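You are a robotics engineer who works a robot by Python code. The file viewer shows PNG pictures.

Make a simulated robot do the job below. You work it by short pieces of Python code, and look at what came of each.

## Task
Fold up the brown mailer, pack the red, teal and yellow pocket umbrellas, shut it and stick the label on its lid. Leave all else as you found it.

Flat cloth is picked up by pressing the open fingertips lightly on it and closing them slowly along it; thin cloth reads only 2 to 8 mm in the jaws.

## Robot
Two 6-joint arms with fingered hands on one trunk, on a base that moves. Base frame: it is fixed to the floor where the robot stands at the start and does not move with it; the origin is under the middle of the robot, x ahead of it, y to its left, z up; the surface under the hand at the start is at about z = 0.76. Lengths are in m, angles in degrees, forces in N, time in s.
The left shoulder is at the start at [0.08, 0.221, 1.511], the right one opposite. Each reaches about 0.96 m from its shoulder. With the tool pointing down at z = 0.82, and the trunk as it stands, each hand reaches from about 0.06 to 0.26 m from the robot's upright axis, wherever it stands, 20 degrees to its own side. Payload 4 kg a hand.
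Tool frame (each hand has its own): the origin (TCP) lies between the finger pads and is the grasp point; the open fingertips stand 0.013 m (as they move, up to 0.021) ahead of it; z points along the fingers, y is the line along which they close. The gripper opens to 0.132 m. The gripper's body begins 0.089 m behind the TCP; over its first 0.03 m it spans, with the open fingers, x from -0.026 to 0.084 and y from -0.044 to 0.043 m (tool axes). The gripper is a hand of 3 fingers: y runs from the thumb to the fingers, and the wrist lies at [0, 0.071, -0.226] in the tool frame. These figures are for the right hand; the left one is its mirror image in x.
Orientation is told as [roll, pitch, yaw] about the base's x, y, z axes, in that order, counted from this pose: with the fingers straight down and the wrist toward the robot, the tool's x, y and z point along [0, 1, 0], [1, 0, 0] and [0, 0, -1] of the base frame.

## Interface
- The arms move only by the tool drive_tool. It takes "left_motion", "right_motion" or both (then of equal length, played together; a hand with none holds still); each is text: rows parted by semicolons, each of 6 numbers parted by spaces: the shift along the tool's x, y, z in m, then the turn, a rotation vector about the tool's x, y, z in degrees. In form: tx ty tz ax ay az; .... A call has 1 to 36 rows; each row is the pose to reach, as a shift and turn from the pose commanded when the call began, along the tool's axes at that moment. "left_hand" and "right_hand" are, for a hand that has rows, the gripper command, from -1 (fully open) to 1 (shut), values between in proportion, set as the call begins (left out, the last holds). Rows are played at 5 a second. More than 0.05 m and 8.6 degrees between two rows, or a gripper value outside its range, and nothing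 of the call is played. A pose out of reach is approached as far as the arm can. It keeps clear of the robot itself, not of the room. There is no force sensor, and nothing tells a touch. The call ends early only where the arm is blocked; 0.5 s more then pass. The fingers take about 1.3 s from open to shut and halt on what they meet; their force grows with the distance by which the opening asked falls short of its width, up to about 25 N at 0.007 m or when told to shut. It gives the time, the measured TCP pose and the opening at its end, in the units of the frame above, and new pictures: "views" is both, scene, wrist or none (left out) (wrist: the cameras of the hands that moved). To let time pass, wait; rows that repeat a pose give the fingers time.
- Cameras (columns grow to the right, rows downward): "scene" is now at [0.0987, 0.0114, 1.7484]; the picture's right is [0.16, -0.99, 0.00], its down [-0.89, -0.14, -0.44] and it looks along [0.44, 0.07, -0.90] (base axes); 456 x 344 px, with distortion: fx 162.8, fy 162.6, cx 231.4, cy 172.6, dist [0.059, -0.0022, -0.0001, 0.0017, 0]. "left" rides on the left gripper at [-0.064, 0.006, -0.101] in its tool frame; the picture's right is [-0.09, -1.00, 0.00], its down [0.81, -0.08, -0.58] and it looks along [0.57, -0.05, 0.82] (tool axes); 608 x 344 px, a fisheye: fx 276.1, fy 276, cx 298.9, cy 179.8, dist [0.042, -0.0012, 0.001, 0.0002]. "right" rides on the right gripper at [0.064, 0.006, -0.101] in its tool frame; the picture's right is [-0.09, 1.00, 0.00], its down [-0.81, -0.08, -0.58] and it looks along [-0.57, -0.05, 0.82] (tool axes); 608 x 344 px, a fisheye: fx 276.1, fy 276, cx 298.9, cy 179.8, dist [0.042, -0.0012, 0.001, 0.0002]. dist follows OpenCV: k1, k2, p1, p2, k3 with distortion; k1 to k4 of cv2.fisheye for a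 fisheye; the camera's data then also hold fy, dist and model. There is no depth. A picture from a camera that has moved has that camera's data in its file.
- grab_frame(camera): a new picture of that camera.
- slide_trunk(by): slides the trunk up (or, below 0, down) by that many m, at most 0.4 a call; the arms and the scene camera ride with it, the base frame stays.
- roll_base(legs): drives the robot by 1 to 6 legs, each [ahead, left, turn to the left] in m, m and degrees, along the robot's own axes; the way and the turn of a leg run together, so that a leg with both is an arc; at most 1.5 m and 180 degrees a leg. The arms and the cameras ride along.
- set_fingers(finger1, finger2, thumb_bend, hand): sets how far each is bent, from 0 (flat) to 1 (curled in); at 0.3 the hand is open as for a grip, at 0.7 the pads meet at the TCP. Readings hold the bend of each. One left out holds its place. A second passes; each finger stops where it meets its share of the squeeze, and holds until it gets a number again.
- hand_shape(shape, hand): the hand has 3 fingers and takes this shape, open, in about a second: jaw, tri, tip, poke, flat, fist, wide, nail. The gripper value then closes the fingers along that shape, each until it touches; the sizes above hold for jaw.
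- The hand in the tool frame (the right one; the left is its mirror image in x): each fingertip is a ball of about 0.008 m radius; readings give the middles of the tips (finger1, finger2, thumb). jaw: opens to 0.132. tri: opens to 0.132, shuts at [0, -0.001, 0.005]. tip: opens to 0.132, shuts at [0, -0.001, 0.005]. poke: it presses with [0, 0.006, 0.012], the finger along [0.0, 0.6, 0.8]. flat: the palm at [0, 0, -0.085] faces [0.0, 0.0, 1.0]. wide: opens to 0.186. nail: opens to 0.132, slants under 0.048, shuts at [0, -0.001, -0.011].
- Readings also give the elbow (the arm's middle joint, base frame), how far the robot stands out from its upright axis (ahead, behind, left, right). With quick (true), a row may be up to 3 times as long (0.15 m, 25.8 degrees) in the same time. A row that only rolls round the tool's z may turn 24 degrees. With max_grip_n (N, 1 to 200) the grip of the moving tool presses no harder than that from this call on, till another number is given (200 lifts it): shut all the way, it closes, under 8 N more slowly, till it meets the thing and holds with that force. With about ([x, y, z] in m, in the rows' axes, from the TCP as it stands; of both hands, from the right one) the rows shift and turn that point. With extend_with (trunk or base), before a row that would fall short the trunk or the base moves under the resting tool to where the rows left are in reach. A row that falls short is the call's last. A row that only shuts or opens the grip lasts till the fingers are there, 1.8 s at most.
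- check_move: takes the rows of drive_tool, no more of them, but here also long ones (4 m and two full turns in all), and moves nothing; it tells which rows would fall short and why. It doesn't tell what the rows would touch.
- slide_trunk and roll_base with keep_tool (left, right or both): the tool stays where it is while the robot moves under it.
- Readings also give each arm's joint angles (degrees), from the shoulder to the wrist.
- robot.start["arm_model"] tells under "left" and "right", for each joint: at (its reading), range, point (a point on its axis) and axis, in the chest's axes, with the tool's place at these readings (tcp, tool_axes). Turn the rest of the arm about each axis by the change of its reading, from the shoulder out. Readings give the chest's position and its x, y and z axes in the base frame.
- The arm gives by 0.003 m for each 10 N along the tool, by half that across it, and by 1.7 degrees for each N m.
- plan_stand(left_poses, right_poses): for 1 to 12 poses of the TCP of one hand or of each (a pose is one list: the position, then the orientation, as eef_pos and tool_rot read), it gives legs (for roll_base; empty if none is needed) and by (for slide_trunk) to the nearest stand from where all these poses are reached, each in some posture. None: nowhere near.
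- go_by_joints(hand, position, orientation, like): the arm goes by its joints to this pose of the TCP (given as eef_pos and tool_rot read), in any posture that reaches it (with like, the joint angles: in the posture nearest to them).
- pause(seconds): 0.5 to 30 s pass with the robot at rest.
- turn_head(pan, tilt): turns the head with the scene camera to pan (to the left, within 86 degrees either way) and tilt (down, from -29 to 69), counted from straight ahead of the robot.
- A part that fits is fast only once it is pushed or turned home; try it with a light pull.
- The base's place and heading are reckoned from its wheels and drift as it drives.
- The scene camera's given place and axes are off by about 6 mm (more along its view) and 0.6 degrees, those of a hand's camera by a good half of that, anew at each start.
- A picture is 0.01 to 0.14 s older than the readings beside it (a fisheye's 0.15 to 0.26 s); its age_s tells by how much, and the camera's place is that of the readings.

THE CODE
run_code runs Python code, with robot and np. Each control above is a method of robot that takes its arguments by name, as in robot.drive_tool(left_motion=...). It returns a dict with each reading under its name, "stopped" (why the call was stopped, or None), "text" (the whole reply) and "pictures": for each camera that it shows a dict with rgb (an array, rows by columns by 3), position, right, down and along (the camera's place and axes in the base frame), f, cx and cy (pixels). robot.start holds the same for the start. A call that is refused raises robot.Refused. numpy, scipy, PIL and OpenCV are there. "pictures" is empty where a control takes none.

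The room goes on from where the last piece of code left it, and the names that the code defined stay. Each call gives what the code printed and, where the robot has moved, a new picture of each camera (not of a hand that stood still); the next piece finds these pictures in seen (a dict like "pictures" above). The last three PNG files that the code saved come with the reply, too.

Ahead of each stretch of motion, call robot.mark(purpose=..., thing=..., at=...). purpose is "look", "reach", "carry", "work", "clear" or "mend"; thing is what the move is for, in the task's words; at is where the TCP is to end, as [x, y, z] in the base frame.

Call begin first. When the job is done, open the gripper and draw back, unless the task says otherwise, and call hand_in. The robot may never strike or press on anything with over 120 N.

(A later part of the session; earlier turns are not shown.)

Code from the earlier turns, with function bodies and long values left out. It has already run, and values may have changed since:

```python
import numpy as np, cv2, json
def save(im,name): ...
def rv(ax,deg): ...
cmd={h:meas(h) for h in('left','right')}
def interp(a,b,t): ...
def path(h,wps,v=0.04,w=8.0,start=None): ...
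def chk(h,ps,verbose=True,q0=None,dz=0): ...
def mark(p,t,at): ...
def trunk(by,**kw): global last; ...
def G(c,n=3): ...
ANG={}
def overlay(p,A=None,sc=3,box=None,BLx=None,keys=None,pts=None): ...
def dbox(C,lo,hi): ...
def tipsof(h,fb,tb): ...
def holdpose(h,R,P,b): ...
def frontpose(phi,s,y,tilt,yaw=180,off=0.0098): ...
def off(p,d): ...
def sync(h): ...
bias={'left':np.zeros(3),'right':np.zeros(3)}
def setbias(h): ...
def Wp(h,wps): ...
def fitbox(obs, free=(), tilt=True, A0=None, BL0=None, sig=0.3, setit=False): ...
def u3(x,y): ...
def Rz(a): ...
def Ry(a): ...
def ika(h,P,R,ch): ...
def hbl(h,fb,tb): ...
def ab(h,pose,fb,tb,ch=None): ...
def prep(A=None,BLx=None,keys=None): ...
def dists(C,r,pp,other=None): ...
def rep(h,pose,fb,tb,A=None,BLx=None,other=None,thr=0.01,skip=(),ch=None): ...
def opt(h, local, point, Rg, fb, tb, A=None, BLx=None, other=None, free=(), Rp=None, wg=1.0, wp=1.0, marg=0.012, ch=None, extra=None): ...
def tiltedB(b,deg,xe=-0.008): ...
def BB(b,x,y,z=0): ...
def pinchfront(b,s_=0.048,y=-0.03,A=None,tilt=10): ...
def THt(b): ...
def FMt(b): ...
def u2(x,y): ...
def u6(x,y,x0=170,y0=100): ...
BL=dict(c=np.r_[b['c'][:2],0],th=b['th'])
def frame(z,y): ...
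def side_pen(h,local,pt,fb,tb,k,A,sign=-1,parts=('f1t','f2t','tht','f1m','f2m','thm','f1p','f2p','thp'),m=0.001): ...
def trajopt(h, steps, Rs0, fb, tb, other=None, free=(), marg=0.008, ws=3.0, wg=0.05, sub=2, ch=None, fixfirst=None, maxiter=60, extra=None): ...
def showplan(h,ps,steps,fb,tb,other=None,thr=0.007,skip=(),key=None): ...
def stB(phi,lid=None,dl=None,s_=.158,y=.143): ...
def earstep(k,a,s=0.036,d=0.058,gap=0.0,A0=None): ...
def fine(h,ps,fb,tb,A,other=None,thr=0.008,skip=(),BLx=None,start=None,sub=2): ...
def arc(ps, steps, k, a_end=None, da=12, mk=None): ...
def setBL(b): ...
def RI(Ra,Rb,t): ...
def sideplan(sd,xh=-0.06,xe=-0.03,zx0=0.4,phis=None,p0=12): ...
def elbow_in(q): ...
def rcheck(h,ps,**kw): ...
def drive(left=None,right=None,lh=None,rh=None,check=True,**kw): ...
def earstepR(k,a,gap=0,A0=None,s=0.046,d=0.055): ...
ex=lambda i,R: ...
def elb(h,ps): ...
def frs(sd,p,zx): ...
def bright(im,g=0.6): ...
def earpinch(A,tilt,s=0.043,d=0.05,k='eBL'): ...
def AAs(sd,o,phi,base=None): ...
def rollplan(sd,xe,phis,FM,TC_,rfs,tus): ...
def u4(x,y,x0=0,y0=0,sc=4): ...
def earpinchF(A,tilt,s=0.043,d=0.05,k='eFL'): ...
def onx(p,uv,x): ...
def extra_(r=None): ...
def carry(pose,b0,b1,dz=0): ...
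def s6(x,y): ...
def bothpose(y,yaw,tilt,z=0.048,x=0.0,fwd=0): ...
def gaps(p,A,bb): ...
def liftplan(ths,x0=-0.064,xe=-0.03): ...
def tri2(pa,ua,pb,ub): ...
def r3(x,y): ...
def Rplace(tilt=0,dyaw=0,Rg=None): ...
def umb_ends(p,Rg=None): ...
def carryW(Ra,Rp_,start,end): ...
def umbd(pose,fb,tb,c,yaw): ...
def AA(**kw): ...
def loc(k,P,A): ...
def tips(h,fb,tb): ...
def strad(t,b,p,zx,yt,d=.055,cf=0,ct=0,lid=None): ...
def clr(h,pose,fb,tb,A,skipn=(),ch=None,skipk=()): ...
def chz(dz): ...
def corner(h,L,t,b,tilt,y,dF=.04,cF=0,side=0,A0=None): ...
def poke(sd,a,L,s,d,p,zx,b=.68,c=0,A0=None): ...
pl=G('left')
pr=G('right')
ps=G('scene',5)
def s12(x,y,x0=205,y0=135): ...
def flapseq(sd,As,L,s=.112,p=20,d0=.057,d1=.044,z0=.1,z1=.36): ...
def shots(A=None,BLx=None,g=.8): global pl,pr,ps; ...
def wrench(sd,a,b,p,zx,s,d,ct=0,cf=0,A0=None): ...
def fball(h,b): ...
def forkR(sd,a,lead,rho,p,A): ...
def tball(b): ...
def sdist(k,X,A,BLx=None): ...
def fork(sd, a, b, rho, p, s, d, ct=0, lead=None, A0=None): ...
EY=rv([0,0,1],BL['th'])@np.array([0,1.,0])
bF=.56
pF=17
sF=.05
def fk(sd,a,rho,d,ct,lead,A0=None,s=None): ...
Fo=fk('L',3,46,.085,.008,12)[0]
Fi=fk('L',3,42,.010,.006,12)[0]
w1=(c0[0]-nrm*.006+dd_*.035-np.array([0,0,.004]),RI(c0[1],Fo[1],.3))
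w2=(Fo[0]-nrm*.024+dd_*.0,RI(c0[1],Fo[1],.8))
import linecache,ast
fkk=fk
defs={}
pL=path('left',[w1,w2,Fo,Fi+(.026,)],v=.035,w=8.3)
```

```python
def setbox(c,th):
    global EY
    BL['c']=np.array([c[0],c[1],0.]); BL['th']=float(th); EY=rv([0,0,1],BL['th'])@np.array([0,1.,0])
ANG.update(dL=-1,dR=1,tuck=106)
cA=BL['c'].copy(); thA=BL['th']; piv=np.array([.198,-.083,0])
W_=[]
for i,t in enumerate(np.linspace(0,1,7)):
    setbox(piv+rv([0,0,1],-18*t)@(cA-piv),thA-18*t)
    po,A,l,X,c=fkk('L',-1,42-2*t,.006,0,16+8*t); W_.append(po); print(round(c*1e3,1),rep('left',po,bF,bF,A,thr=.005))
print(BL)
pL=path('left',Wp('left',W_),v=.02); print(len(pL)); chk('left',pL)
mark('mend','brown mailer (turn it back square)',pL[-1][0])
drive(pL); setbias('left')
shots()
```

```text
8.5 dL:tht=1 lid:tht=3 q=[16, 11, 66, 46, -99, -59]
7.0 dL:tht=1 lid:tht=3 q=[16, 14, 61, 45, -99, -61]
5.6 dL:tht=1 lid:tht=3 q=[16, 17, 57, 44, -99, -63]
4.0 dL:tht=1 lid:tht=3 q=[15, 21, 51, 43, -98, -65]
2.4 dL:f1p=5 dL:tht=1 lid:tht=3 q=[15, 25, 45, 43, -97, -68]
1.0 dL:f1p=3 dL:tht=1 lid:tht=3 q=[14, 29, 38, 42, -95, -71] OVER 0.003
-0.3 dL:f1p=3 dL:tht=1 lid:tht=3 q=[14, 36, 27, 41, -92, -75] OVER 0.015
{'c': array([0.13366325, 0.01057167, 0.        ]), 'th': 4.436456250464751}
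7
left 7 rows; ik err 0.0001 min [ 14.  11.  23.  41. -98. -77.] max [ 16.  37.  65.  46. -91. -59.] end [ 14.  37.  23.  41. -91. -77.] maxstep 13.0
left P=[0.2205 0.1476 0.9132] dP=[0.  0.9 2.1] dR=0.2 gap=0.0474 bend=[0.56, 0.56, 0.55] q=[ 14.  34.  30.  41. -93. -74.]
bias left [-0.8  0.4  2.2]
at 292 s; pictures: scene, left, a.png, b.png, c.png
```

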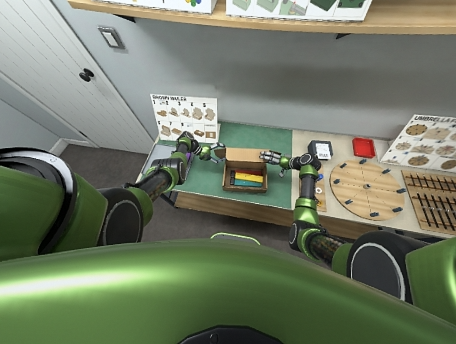

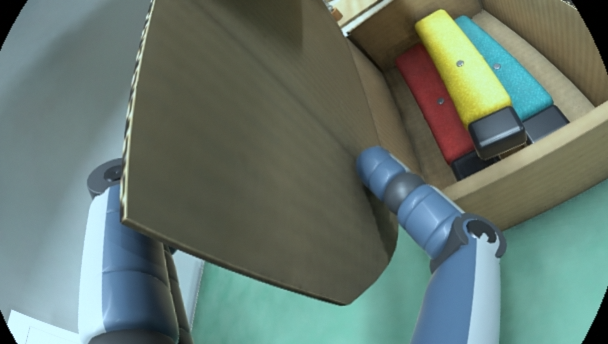

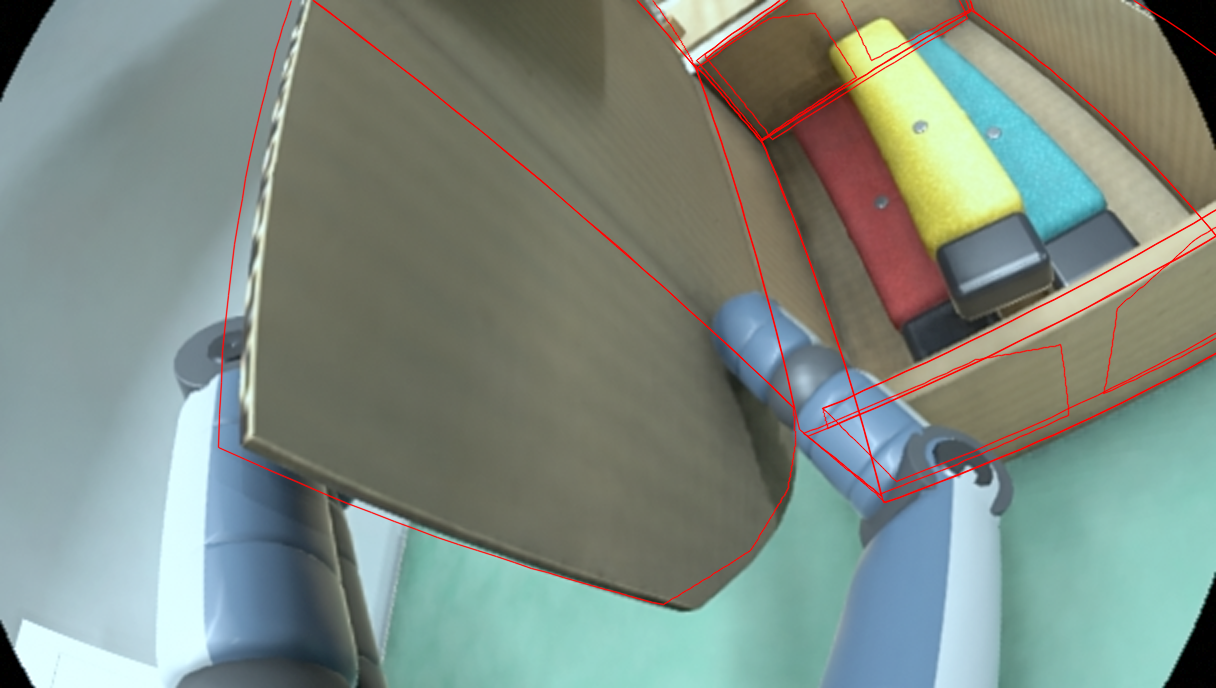

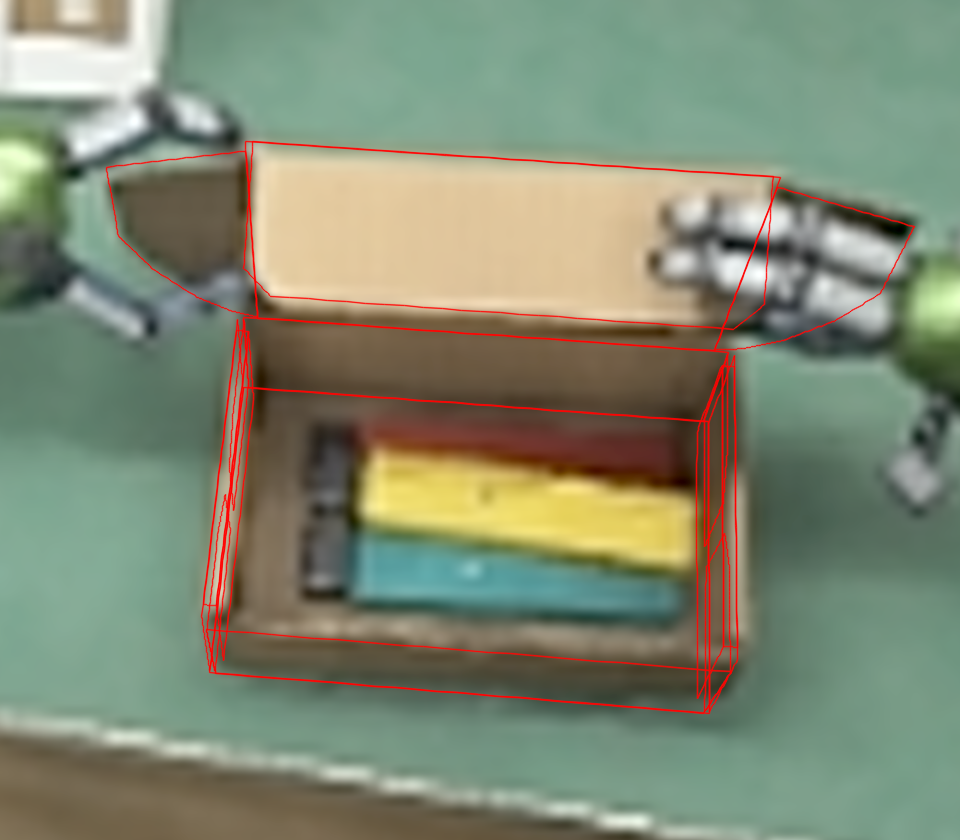

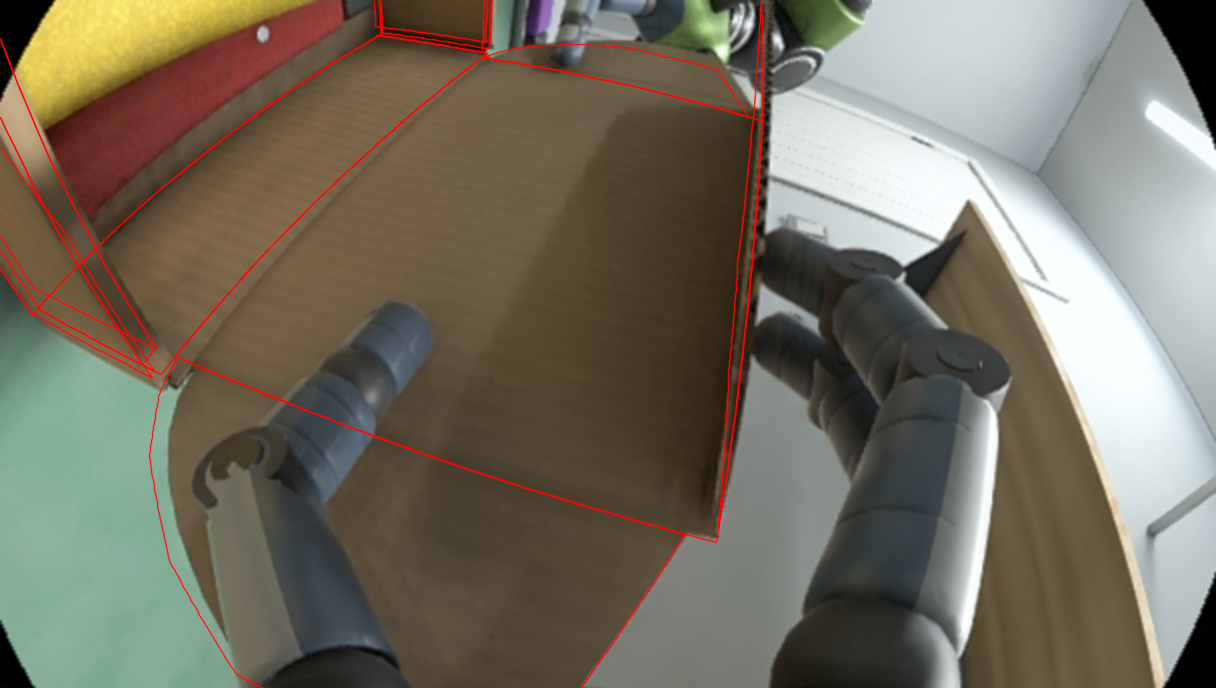

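```python
obs=[(pl,'dL',(.2974,.1875),u2(246,440)),(pl,'dL',(.2355,.1885),u2(690,608)),(pl,'lid',(.164,-.1205),u2(693,70)),(pl,'base',(.0835,-.122),u2(762,143)),(pl,'base',(-.0835,-.122),u2(965,14)),
     (pr,'lid',(.3283,-.1205),u2(717,538)),(pr,'lid',(.321,-.1205),u2(686,533)),(pr,'lid',(.164,-.1205),u2(192,369)),(pr,'lid',(.164,.1205),u2(487,58)),(pr,'tuck',(.4,-.103),u2(761,245)),(pr,'base',(.0835,.122),u2(380,34)),
     (ps,'lid',(.329,.118),s12(251,143)),(ps,'lid',(.329,-.118),s12(776,170)),(ps,'dL',(.2974,.1875),s12(107,180)),(ps,'front',(-.163,.128),s12(208,613)),(ps,'front',(-.163,-.128),s12(745,655))]
b_,A_=fitbox(obs,free=('back','lid','dL','tuck'),tilt=False)
setbox(b_['c'],b_['th']); ANG.update({k:float(A_[k]) for k in('back','lid','dL','tuck')})
print('thumb now',loc('dL',cmd['left'][0]+bias['left']+cmd['left'][1]@THt(bF),ANG).round(4))
oth=ab('right',cmd['right'],.46,.47); W_=[]
As=[4,12,21,30,39,47,55,63,71,79,86]
for a in As:
    t=a/As[-1]; po,A,l,X,c=fkk('L',a,39-7*t,.009+.006*t,0,None); W_.append(po); print(a,round(l),X.round(3),rep('left',po,bF,bF,A,thr=.006,other=oth))
pL=path('left',Wp('left',W_),v=.02,w=8.4); print(len(pL)); chk('left',pL); elb('left',pL)
```

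```text
c [0.1358 0.0099 0.0006] th 5.2 tilt [-0.3  0.2] {'back': 88.1, 'lid': 6.6, 'dL': 0.5, 'tuck': 101.1} res [1.2 0.8 2.8 2.2 1.7 2.2 3.2 2.8 2.1 2.7 3.6 1.2 1.3 0.6 1.7 1.2]
thumb now [0.2133 0.1266 0.0083]
4 24 [ 0.287  0.195 -0.01 ] dL:f1p=2 dL:tht=1 lid:tht=4 q=[15, 25, 46, 43, -93, -69]
12 23 [ 0.287  0.195 -0.01 ] dL:f1p=2 dL:tht=1 lid:tht=5 q=[15, 18, 56, 46, -90, -63]
21 22 [ 0.288  0.195 -0.01 ] dL:f1p=2 dL:tht=1 lid:tht=5 q=[15, 12, 65, 48, -85, -56]
30 21 [ 0.288  0.195 -0.01 ] dL:f1p=2 dL:tht=1 lid:tht=6 q=[14, 6, 72, 50, -79, -49]
39 21 [ 0.289  0.195 -0.01 ] dL:f1p=2 dL:tht=1 q=[12, 1, 77, 50, -72, -42]
47 20 [ 0.289  0.195 -0.01 ] dL:f1p=2 dL:tht=1 q=[9, -3, 82, 50, -64, -36]
55 19 [ 0.29   0.195 -0.01 ] dL:f1p=2 dL:tht=1 q=[5, -6, 85, 48, -56, -28]
63 18 [ 0.29   0.195 -0.01 ] dL:f1p=2 dL:tht=1 q=[1, -8, 87, 44, -48, -18]
71 18 [ 0.291  0.195 -0.01 ] dL:f1p=2 dL:tht=1 q=[-4, -10, 89, 36, -40, -4]
79 17 [ 0.292  0.191 -0.012] dL:f1p=1 dL:tht=1 q=[-10, -11, 89, 24, -33, 14]
86 16 [ 0.292  0.191 -0.012] dL:f1p=1 dL:tht=1 q=[-15, -10, 89, 9, -30, 34]
11
left 11 rows; ik err 0.0001 min [-15. -10.  45.   9. -92. -70.] max [ 15.  25.  89.  50. -30.  34.] end [-15. -10.  88.   9. -30.  34.] maxstep 20.0
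[(0.264, 0.269), (0.227, 0.26), (0.189, 0.249), (0.155, 0.239), (0.124, 0.23), (0.099, 0.224), (0.078, 0.22), (0.061, 0.22), (0.051, 0.222), (0.047, 0.225), (0.049, 0.227)]
at 292 s; pictures: none, as the robot has not moved
```

```python
mark('work','left dust flap of the brown mailer',pL[-1][0])
drive(pL); ANG['dL']=86; setbias('left')
shots()
```

```text
left P=[0.1932 0.1436 0.916 ] dP=[ 0.1 -0.8  3.8] dR=0.6 gap=0.0469 bend=[0.56, 0.56, 0.56] q=[-15. -10.  89.   9. -30.  34.]
bias left [-1.  -1.6  2. ]
at 295 s; pictures: scene, left, a.png, b.png, c.png
```

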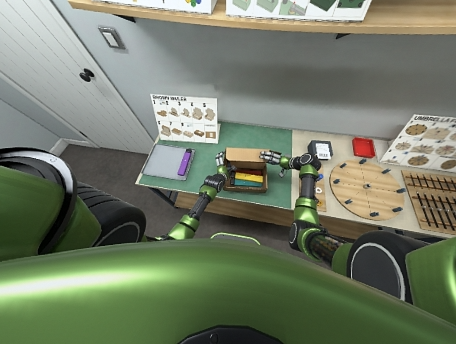

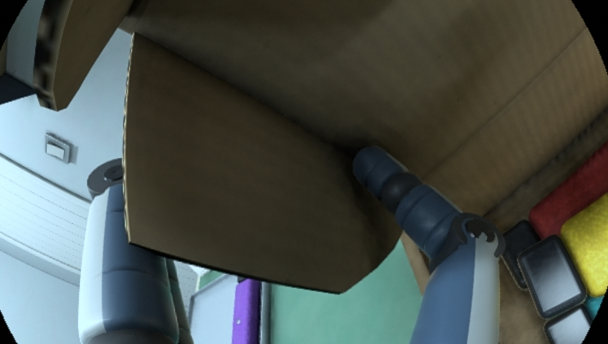

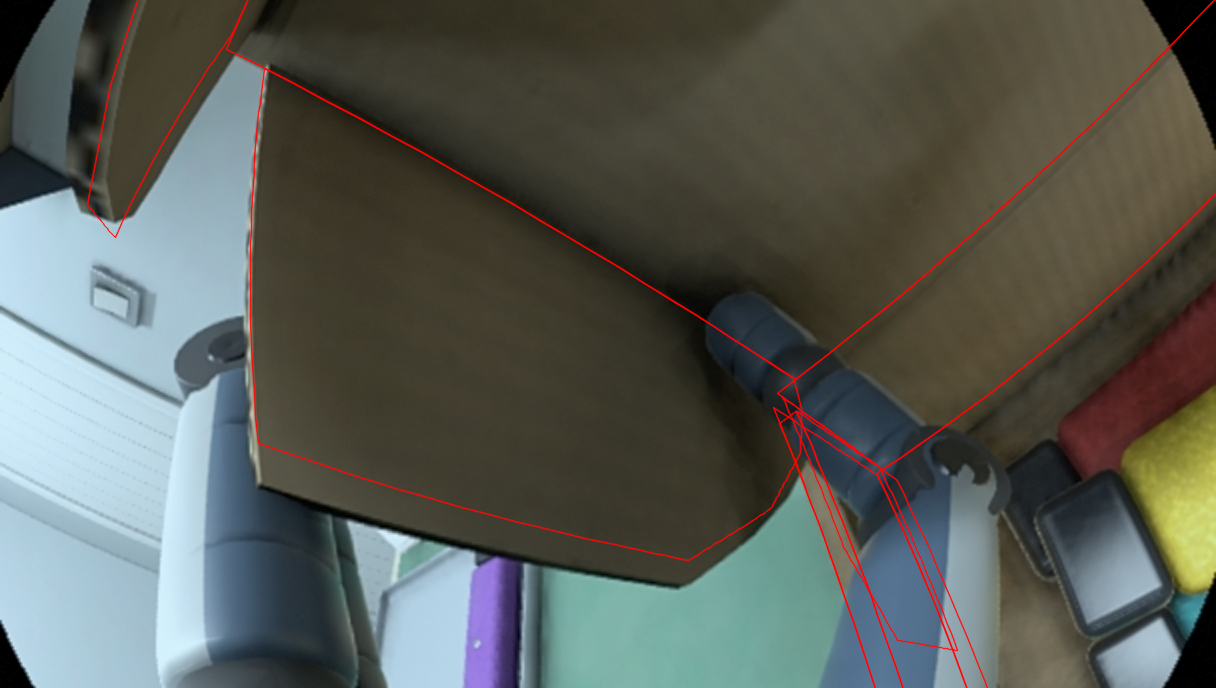

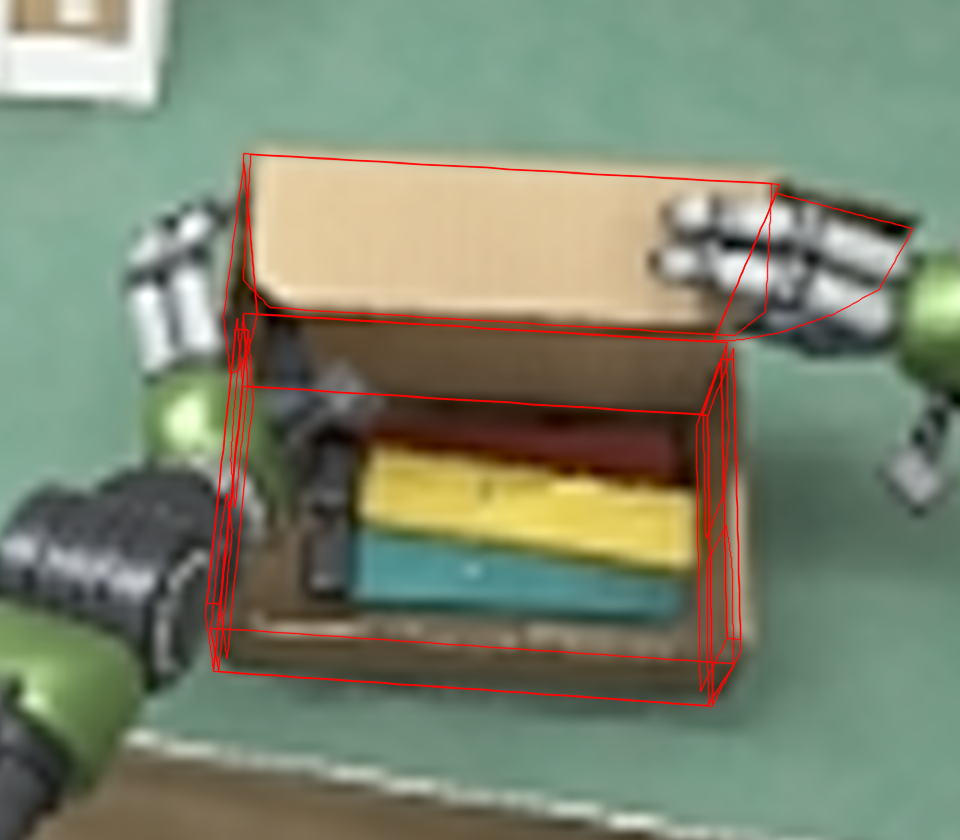

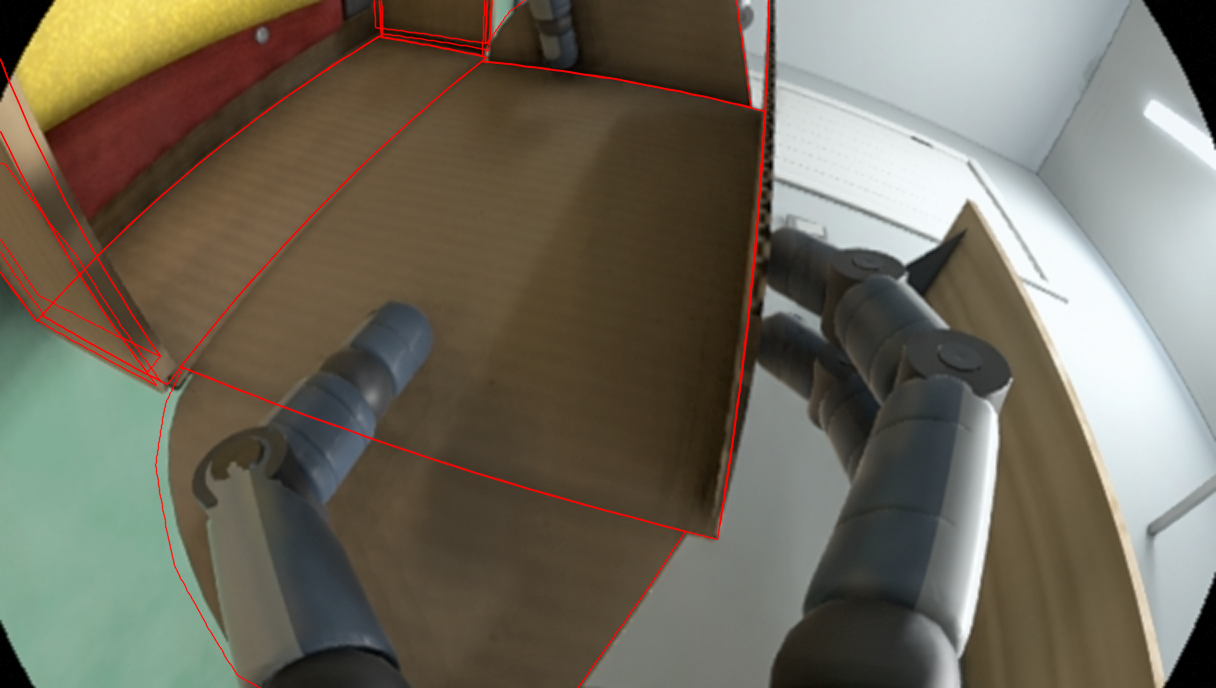

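```python
ANG.update(dL=83,tuck=99,lid=5.8,dR=0); setbox([.137,.009],5.3); setbias('right')
A55=AA(tuck=55)
for rho,lead,ct in((40,18,.003),(46,26,.003),(50,32,.003),(54,40,.003),(46,None,0),(50,None,0),(54,None,0)):
    po,A,l,X,c=fkk('R',0,rho,.008,ct,lead,A55); print(rho,round(l),round(c*1e3,1),X.round(3),rep('right',po,bF,bF,A,thr=.007))
print(rep('right',cmd['right'],.46,.46,ANG))
for nm,x in zip(('f1','f2','th'),tips('right',.46,.46)): X=cmd['right'][0]+bias['right']+cmd['right'][1]@x; print(nm,loc('tuck',X,ANG).round(4),loc('lid',X,ANG).round(4))
```

```text
bias right [-0.7  0.   4.7]
40 18 2.8 [ 0.285 -0.196 -0.012] dR:f1p=5 dR:tht=4 lid:tht=6 q=[11, 46, 12, 35, -92, -87] OVER 0.058
46 26 4.0 [ 0.281 -0.198 -0.012] dR:f1p=6 dR:tht=4 lid:tht=6 q=[12, 44, 12, 40, -93, -80] OVER 0.055
50 32 4.8 [ 0.278 -0.2   -0.012] dR:f1p=6 dR:tht=4 lid:tht=6 shaft:wrist=4 q=[13, 43, 12, 44, -93, -76] OVER 0.050
54 40 5.1 [ 0.274 -0.202 -0.009] dR:tht=4 lid:tht=6 q=[14, 41, 12, 50, -91, -71] OVER 0.040
46 36 -0.0 [ 0.282 -0.195 -0.009] dR:f1p=2 dR:tht=1 lid:tht=4 q=[13, 42, 12, 46, -87, -76] OVER 0.030
50 46 0.0 [ 0.279 -0.199 -0.005] dR:f1p=2 dR:tht=1 lid:tht=3 q=[15, 33, 27, 52, -89, -65] OVER 0.015
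54 61 0.0 [ 0.276 -0.193 -0.01 ] dR:f1m=2 dR:f1p=2 dR:tht=1 lid:tht=3 q=[15, 19, 48, 61, -85, -50]
tuck:f1m=4 tuck:f1t=-6 tuck:f2m=6 tuck:f2t=-4 q=[8, 10, 77, 39, -72, -102]
f1 [ 0.377  -0.0685 -0.0063] [ 0.3277 -0.0685  0.0484]
f2 [ 0.3538 -0.0741 -0.0085] [ 0.3335 -0.0741  0.0258]
th [ 0.3637 -0.0997  0.0837] [ 0.2409 -0.0997  0.0212]
at 295 s; pictures: none, as the robot has not moved
```

```python
def relpath():
    w=[strad(t,.46,16,.2,-.104,d=.046,lid=ANG['lid'],ct=.008)[0] for t in(85,68)]
    return w
for dz in(-.06,-.08,-.10):
    ch=chz(dz); print(dz)
    for a,rho,lead,ct in((0,44,24,.003),(0,42,None,0),(30,38,None,0),(60,35,None,0),(86,32,None,0)):
        po,A,l,X,c=fkk('R',a,rho,.009,ct,lead,A55); print('  ',a,rho,round(l),rep('right',po,bF,bF,A,thr=.012,ch=ch,skip=('dR','lid')))
    print('   left now',rep('left',cmd['left'],bF,bF,ANG,ch=ch,skip=('dL','lid')))
    for a,L,d,zx in((45,4,.05,.2),(100,4,.04,.35),(100,55,.04,.35)):
        po,A=poke('R',a,L,.115,d,25,zx,A0=A55); print('   poke',a,L,rep('right',po,.68,.68,A,thr=.004,ch=ch,skip=('dR',)))
    for po in relpath(): print('   rel',rep('right',po,.46,.46,A55,ch=ch,skip=('tuck','lid','dR')))
```

```text
-0.06
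   0 44 24  q=[12, 43, 24, 40, -100, -76] OVER 0.017
   0 42 29  q=[13, 34, 40, 43, -102, -68]
   30 38 22  q=[13, 13, 73, 49, -91, -46]
   60 35 18  q=[6, -2, 91, 46, -68, -23]
   86 32 13  q=[-7, -8, 97, 26, -48, 10]
   left now  q=[-14, -12, 100, 7, -40, 36]
   poke 45 4  q=[14, 20, 78, 26, -97, -96]
   poke 100 4  q=[10, 11, 90, 26, -91, -86]
   poke 100 55  q=[13, 1, 89, 26, -83, -93]
   rel  q=[9, 11, 88, 38, -85, -96]
   rel  q=[8, 13, 89, 37, -90, -92]
-0.08
   0 44 24  q=[12, 38, 36, 41, -106, -71] OVER 0.006
   0 42 29  q=[13, 32, 47, 44, -105, -65]
   30 38 22  q=[13, 13, 77, 49, -93, -44]
   60 35 18  q=[6, -2, 94, 45, -71, -21]
   86 32 13  q=[-7, -8, 101, 25, -51, 12]
   left now  q=[-14, -12, 104, 7, -43, 37]
   poke 45 4  q=[14, 20, 81, 26, -99, -94]
   poke 100 4  q=[10, 12, 93, 26, -94, -85]
   poke 100 55  q=[13, 1, 93, 26, -86, -92]
   rel  q=[9, 12, 91, 38, -88, -94]
   rel  q=[8, 13, 92, 37, -92, -90]
-0.1
   0 44 24  q=[12, 36, 43, 42, -110, -67]
   0 42 29  q=[13, 31, 53, 44, -108, -62]
   30 38 22  q=[13, 12, 81, 49, -96, -41]
   60 35 18  q=[6, -2, 98, 44, -73, -18]
   86 32 13  q=[-7, -8, 104, 24, -54, 14]
   left now  q=[-14, -13, 108, 7, -46, 37]
   poke 45 4  q=[14, 21, 84, 26, -102, -93]
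   poke 100 4  q=[10, 12, 95, 26, -97, -83]
   poke 100 55  q=[13, 1, 96, 26, -89, -90]
   rel  q=[9, 12, 94, 38, -90, -92]
   rel  q=[8, 14, 94, 37, -95, -89]
at 295 s; pictures: none, as the robot has not moved
```

```python
ch=chz(-.075)
def fkb(sd,b,a,rho,d,ct,lead,s,A0): return fork(sd,a,b,rho,pF,s,d,ct,lead,A0)
r1,r2=relpath()
m1=fkb('R',.46,0,8,-.006,.008,14,.103,A55)[0]
m2=fkb('R',.46,0,26,.008,.005,20,.092,A55)[0]
m3=fkb('R',.46,0,33,.010,.004,22,.07,A55)[0]
m4=fkb('R',bF,0,44,.009,.003,24,sF,A55)[0]
pR=path('right',Wp('right',[r1,r2,m1,m2,m3]),v=.03,w=8.3); print(len(pR))
for i,p in enumerate(pR): print(i,rep('right',(p[0]+bias['right'],p[1]),.46,.46,A55,thr=.007,ch=ch))
for t in(.25,.5,.75,1): p=interp(m3,m4,t); print(rep('right',p,.46+.1*min(1,1.5*t),.46+.1*min(1,1.5*t),A55,thr=.007,ch=ch))
```

```text
9
0 tuck:f1m=-2 tuck:f1p=1 tuck:f1t=3 tuck:f2m=-1 tuck:f2p=3 tuck:f2t=-5 q=[9, 11, 91, 38, -87, -94]
1 tuck:f1m=-4 tuck:f1p=2 tuck:f1t=-8 q=[8, 13, 91, 37, -92, -91]
2 tuck:f1m=3 tuck:f1t=-2 q=[8, 16, 88, 36, -96, -87]
3 tuck:f1t=4 q=[9, 18, 86, 35, -100, -83]
4  q=[9, 21, 82, 35, -104, -80]
5  q=[9, 23, 78, 36, -106, -76]
6  q=[10, 25, 73, 37, -108, -73]
7 dR:tht=6 q=[11, 28, 67, 39, -110, -70]
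8 dR:tht=5 q=[11, 31, 56, 39, -108, -70]
dR:tht=4 lid:tht=7 q=[11, 33, 51, 40, -108, -70]
dR:f1p=5 dR:tht=3 lid:tht=5 q=[12, 34, 46, 40, -107, -70]
dR:f1p=5 dR:tht=2 lid:tht=5 q=[12, 36, 41, 40, -106, -71]
dR:f1p=6 dR:tht=4 lid:tht=7 q=[12, 39, 33, 40, -105, -72] OVER 0.009
at 295 s; pictures: none, as the robot has not moved
```

```python
mark('reach','right dust flap of the brown mailer',m4[0])
trunk(-.075,keep_tool='both')
for h in cmd: setbias(h)
pR=path('right',Wp('right',[r1,r2,m1,m2,m3]),v=.03,w=8.3); chk('right',pR)
drive(None,pR); setbias('right'); ANG['tuck']=55
shots()
```

```text
left P=[0.1927 0.1434 0.9157] dP=[-0.3 -1.   3.5] dR=0.3 gap=0.0470 bend=[0.56, 0.56, 0.55] q=[-15. -13. 103.   7. -42.  37.]
right P=[ 0.1942 -0.0765  0.9601] dP=[-1.3 -0.8  3.9] dR=0.3 gap=0.0780 bend=[0.46, 0.46, 0.47] q=[  8.   8.  91.  38. -83. -94.]
chest [-0.388  0.003  1.419] None
bias left [-0.6 -1.5  2.1]
bias right [-1.2  0.3  4.7]
right 9 rows; ik err 0.0001 min [   8.   12.   53.   35. -108.  -95.] max [ 11.  32.  89.  39. -86. -71.] end [  11.   32.   53.   39. -107.  -71.] maxstep 12.0
right P=[ 0.2414 -0.1147  0.9467] dP=[-3.4 -2.   2. ] dR=0.2 gap=0.0770 bend=[0.47, 0.46, 0.47] q=[  12.   31.   56.   39. -108.  -70.]
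bias right [-1.8 -0.5  4. ]
at 299 s; pictures: scene, right, a.png, b.png, c.png
```

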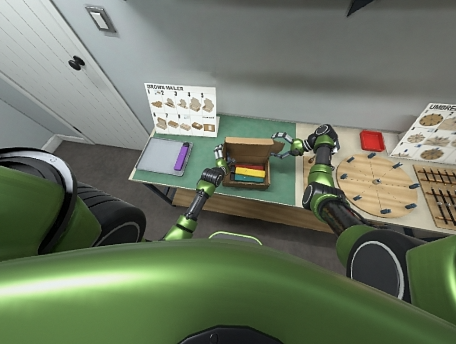

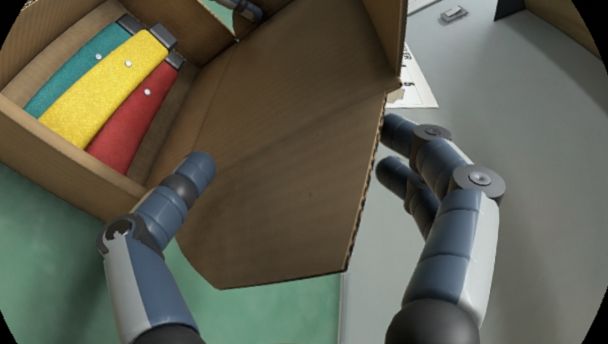

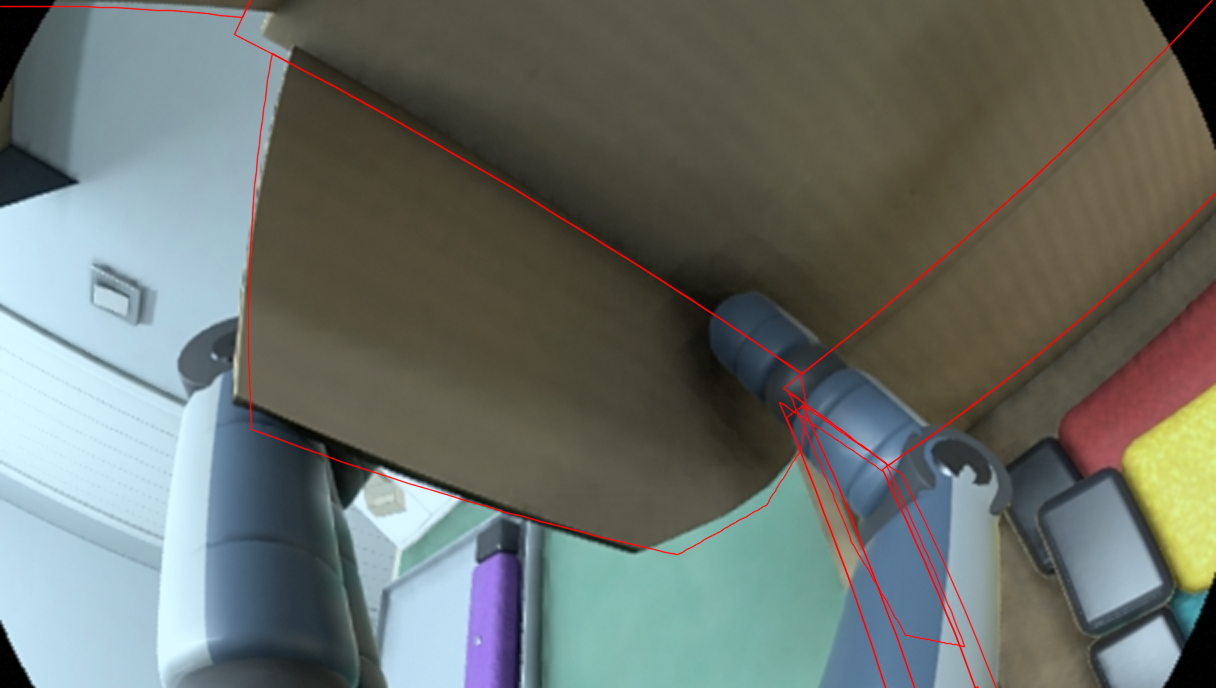

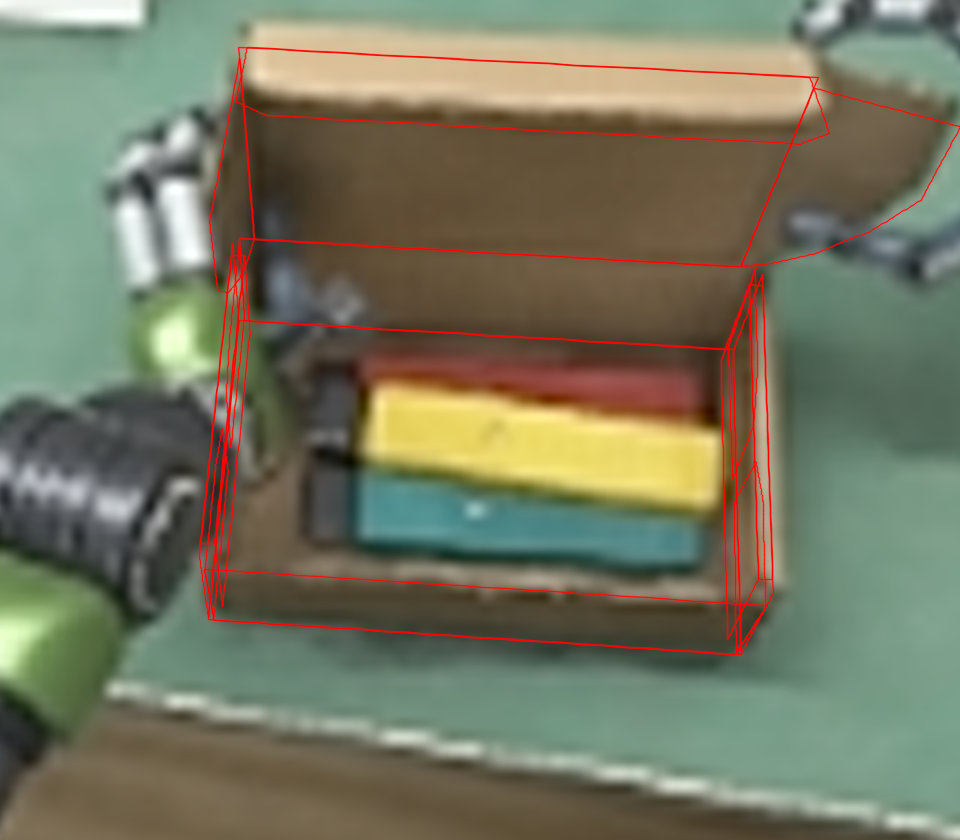

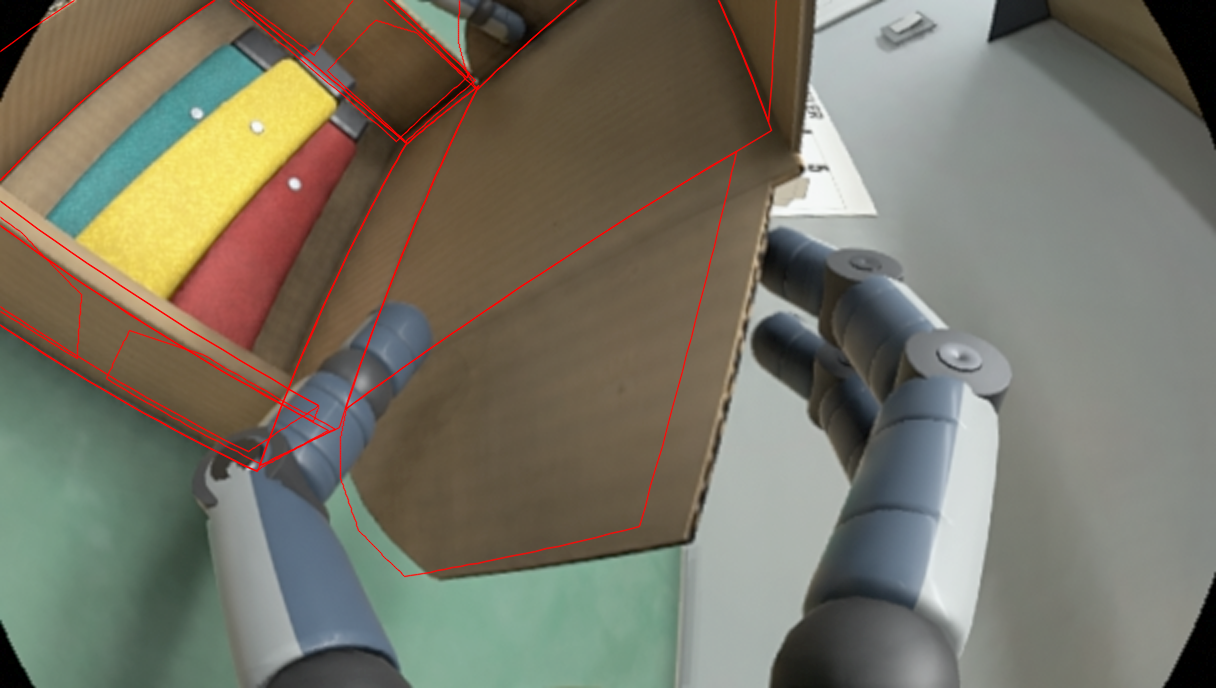

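```python
obs=[(pl,'dL',(.2974,.1875),u2(236,400)),(pl,'dL',(.2355,.1885),u2(636,550)),(pl,'lid',(.321,.1205),u2(293,48)),(pl,'lid',(.3283,.1205),u2(264,36)),
     (pr,'lid',(.3283,-.1205),u2(802,168)),(pr,'lid',(.321,-.1205),u2(772,187)),(pr,'dR',(.2974,-.1875),u2(693,541)),(pr,'dR',(.2355,-.1885),u2(440,578)),(pr,'lid',(.164,.1205),u2(477,85)),(pr,'base',(.0835,.122),u2(403,142)),
     (ps,'lid',(.329,.118),s12(251,22)),(ps,'lid',(.329,-.118),s12(815,55)),(ps,'tuck',(.398,.108),s12(265,98)),(ps,'tuck',(.398,-.108),s12(805,123)),(ps,'dR',(.2974,-.1875),s12(952,107)),(ps,'front',(-.163,.128),s12(203,555)),(ps,'front',(-.163,-.128),s12(780,592))]
b_,A_=fitbox(obs,free=('back','lid','dL','dR','tuck'),tilt=False)
setbox(b_['c'],b_['th']); ANG.update({k:float(A_[k]) for k in('back','lid','dL','dR','tuck')})
oth=ab('left',cmd['left'],bF,bF); W_=[]
m4,A,l,X,c=fkk('R',0,44,.009,.002,28); print(round(c*1e3,1),rep('right',m4,bF,bF,A,thr=.006))
As=[3,11,20,29,38,47,55,63,71,79,88]
for a in As:
    t=a/As[-1]; po,A,l,X,c=fkk('R',a,42-10*t,.009+.007*t,0,None,AA(lid=ANG['lid']+min(2,8*t))); W_.append(po); print(a,round(l),X.round(3),rep('right',po,bF,bF,A,thr=.006,other=oth))
pR=path('right',Wp('right',[m4+(.012,)]+W_),v=.02,w=8.4); print(len(pR)); chk('right',pR); elb('right',pR)
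```

```text
c [ 1.398e-01  7.000e-03 -1.000e-04] th 6.2 tilt [-0.6  0. ] {'back': 89.8, 'lid': 0.5, 'dL': 77.4, 'dR': 0.1, 'tuck': 60.9} res [1.  1.  1.9 2.5 1.6 1.7 1.5 3.5 1.9 3.6 1.1 0.8 1.4 0.4 0.7 1.7 0.8]
1.8 dR:f1p=3 dR:tht=3 lid:tht=6 q=[12, 41, 29, 41, -104, -69] OVER 0.013
3 29 [ 0.285 -0.195 -0.01 ] dR:f1p=2 dR:tht=1 lid:tht=4 q=[13, 34, 43, 43, -104, -63]
11 28 [ 0.286 -0.194 -0.01 ] dR:f1p=2 dR:tht=1 lid:tht=5 q=[13, 26, 56, 46, -103, -56]
20 27 [ 0.287 -0.194 -0.01 ] dR:f1p=1 dR:tht=1 lid:tht=5 q=[13, 19, 66, 48, -98, -49]
29 25 [ 0.288 -0.194 -0.01 ] dR:f1p=1 dR:tht=1 lid:tht=6 q=[13, 13, 75, 49, -93, -43]
38 24 [ 0.289 -0.193 -0.01 ] dR:f1p=1 dR:tht=1 q=[12, 8, 82, 49, -87, -36]
47 23 [ 0.289 -0.193 -0.011] dR:f1p=1 dR:tht=1 q=[10, 3, 88, 48, -81, -29]
55 22 [ 0.29  -0.193 -0.011] dR:f1p=2 dR:tht=1 q=[8, 0, 92, 46, -74, -23]
63 20 [ 0.291 -0.193 -0.011] dR:f1p=1 dR:tht=1 q=[4, -3, 96, 42, -67, -15]
71 19 [ 0.291 -0.192 -0.011] dR:f1p=1 dR:tht=1 q=[0, -6, 98, 37, -60, -6]
79 18 [ 0.292 -0.192 -0.011] dR:f1p=2 dR:tht=1 q=[-4, -7, 100, 30, -54, 6]
88 16 [ 0.292 -0.192 -0.011] dR:f1p=2 dR:tht=1 q=[-10, -8, 101, 19, -49, 21]
15
right 15 rows; ik err 0.0001 min [ -10.   -8.   25.   19. -107.  -70.] max [ 13.  43. 100.  49. -49.  21.] end [-10.  -8. 100.  19. -49.  21.] maxstep 16.0
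[(0.312, -0.271), (0.322, -0.274), (0.335, -0.277), (0.354, -0.282), (0.316, -0.276), (0.275, -0.269), (0.235, -0.26), (0.2, -0.251), (0.168, -0.241), (0.139, -0.233), (0.115, -0.227), (0.095, -0.223), (0.079, -0.222), (0.068, -0.223), (0.063, -0.224)]
at 299 s; pictures: none, as the robot has not moved
```

```python
m4,A,l,X,c=fkk('R',0,44,.009,.001,32); print(round(c*1e3,1),rep('right',m4,bF,bF,A,thr=.006))
pR=path('right',Wp('right',[m4+(.011,)]+W_),v=.02,w=8.4); print(len(pR)); chk('right',pR)
mark('work','right dust flap of the brown mailer',pR[-1][0])
drive(None,pR,rh=0.3); ANG['dR']=85; setbias('right'); setbias('left')
def shots(A=None,BLx=None,g=.8):
    global pl,ps,pr
    pl=G('left'); ps=G('scene',5); pr=G('right')
    save(bright(overlay(pl,A,sc=2,BLx=BLx),g),'a.png'); save(bright(overlay(ps,A,sc=12,box=(205,128,290,198),BLx=BLx),g),'b.png'); save(bright(overlay(pr,A,sc=2,BLx=BLx),g),'c.png')
def s12(x,y,x0=205,y0=128): return ((x+.5)/12-.5+x0,(y+.5)/12-.5+y0)
shots()
```

```text
0.1 dR:f1p=2 dR:tht=2 lid:tht=5 q=[13, 36, 38, 44, -105, -63] OVER 0.002
15
right 15 rows; ik err 0.0001 min [ -10.   -8.   36.   19. -106.  -69.] max [ 13.  37. 100.  49. -49.  21.] end [-10.  -8. 100.  19. -49.  21.] maxstep 15.0
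right P=[ 0.2205 -0.1153  0.9132] dP=[-2.5 -2.1  2.1] dR=0.6 gap=0.0457 bend=[0.56, 0.56, 0.56] q=[ -9.  -9. 101.  20. -49.  20.]
bias right [-1.5 -0.4  2.3]
bias left [0.3 0.1 1.8]
at 303 s; pictures: scene, right, a.png, b.png, c.png
```

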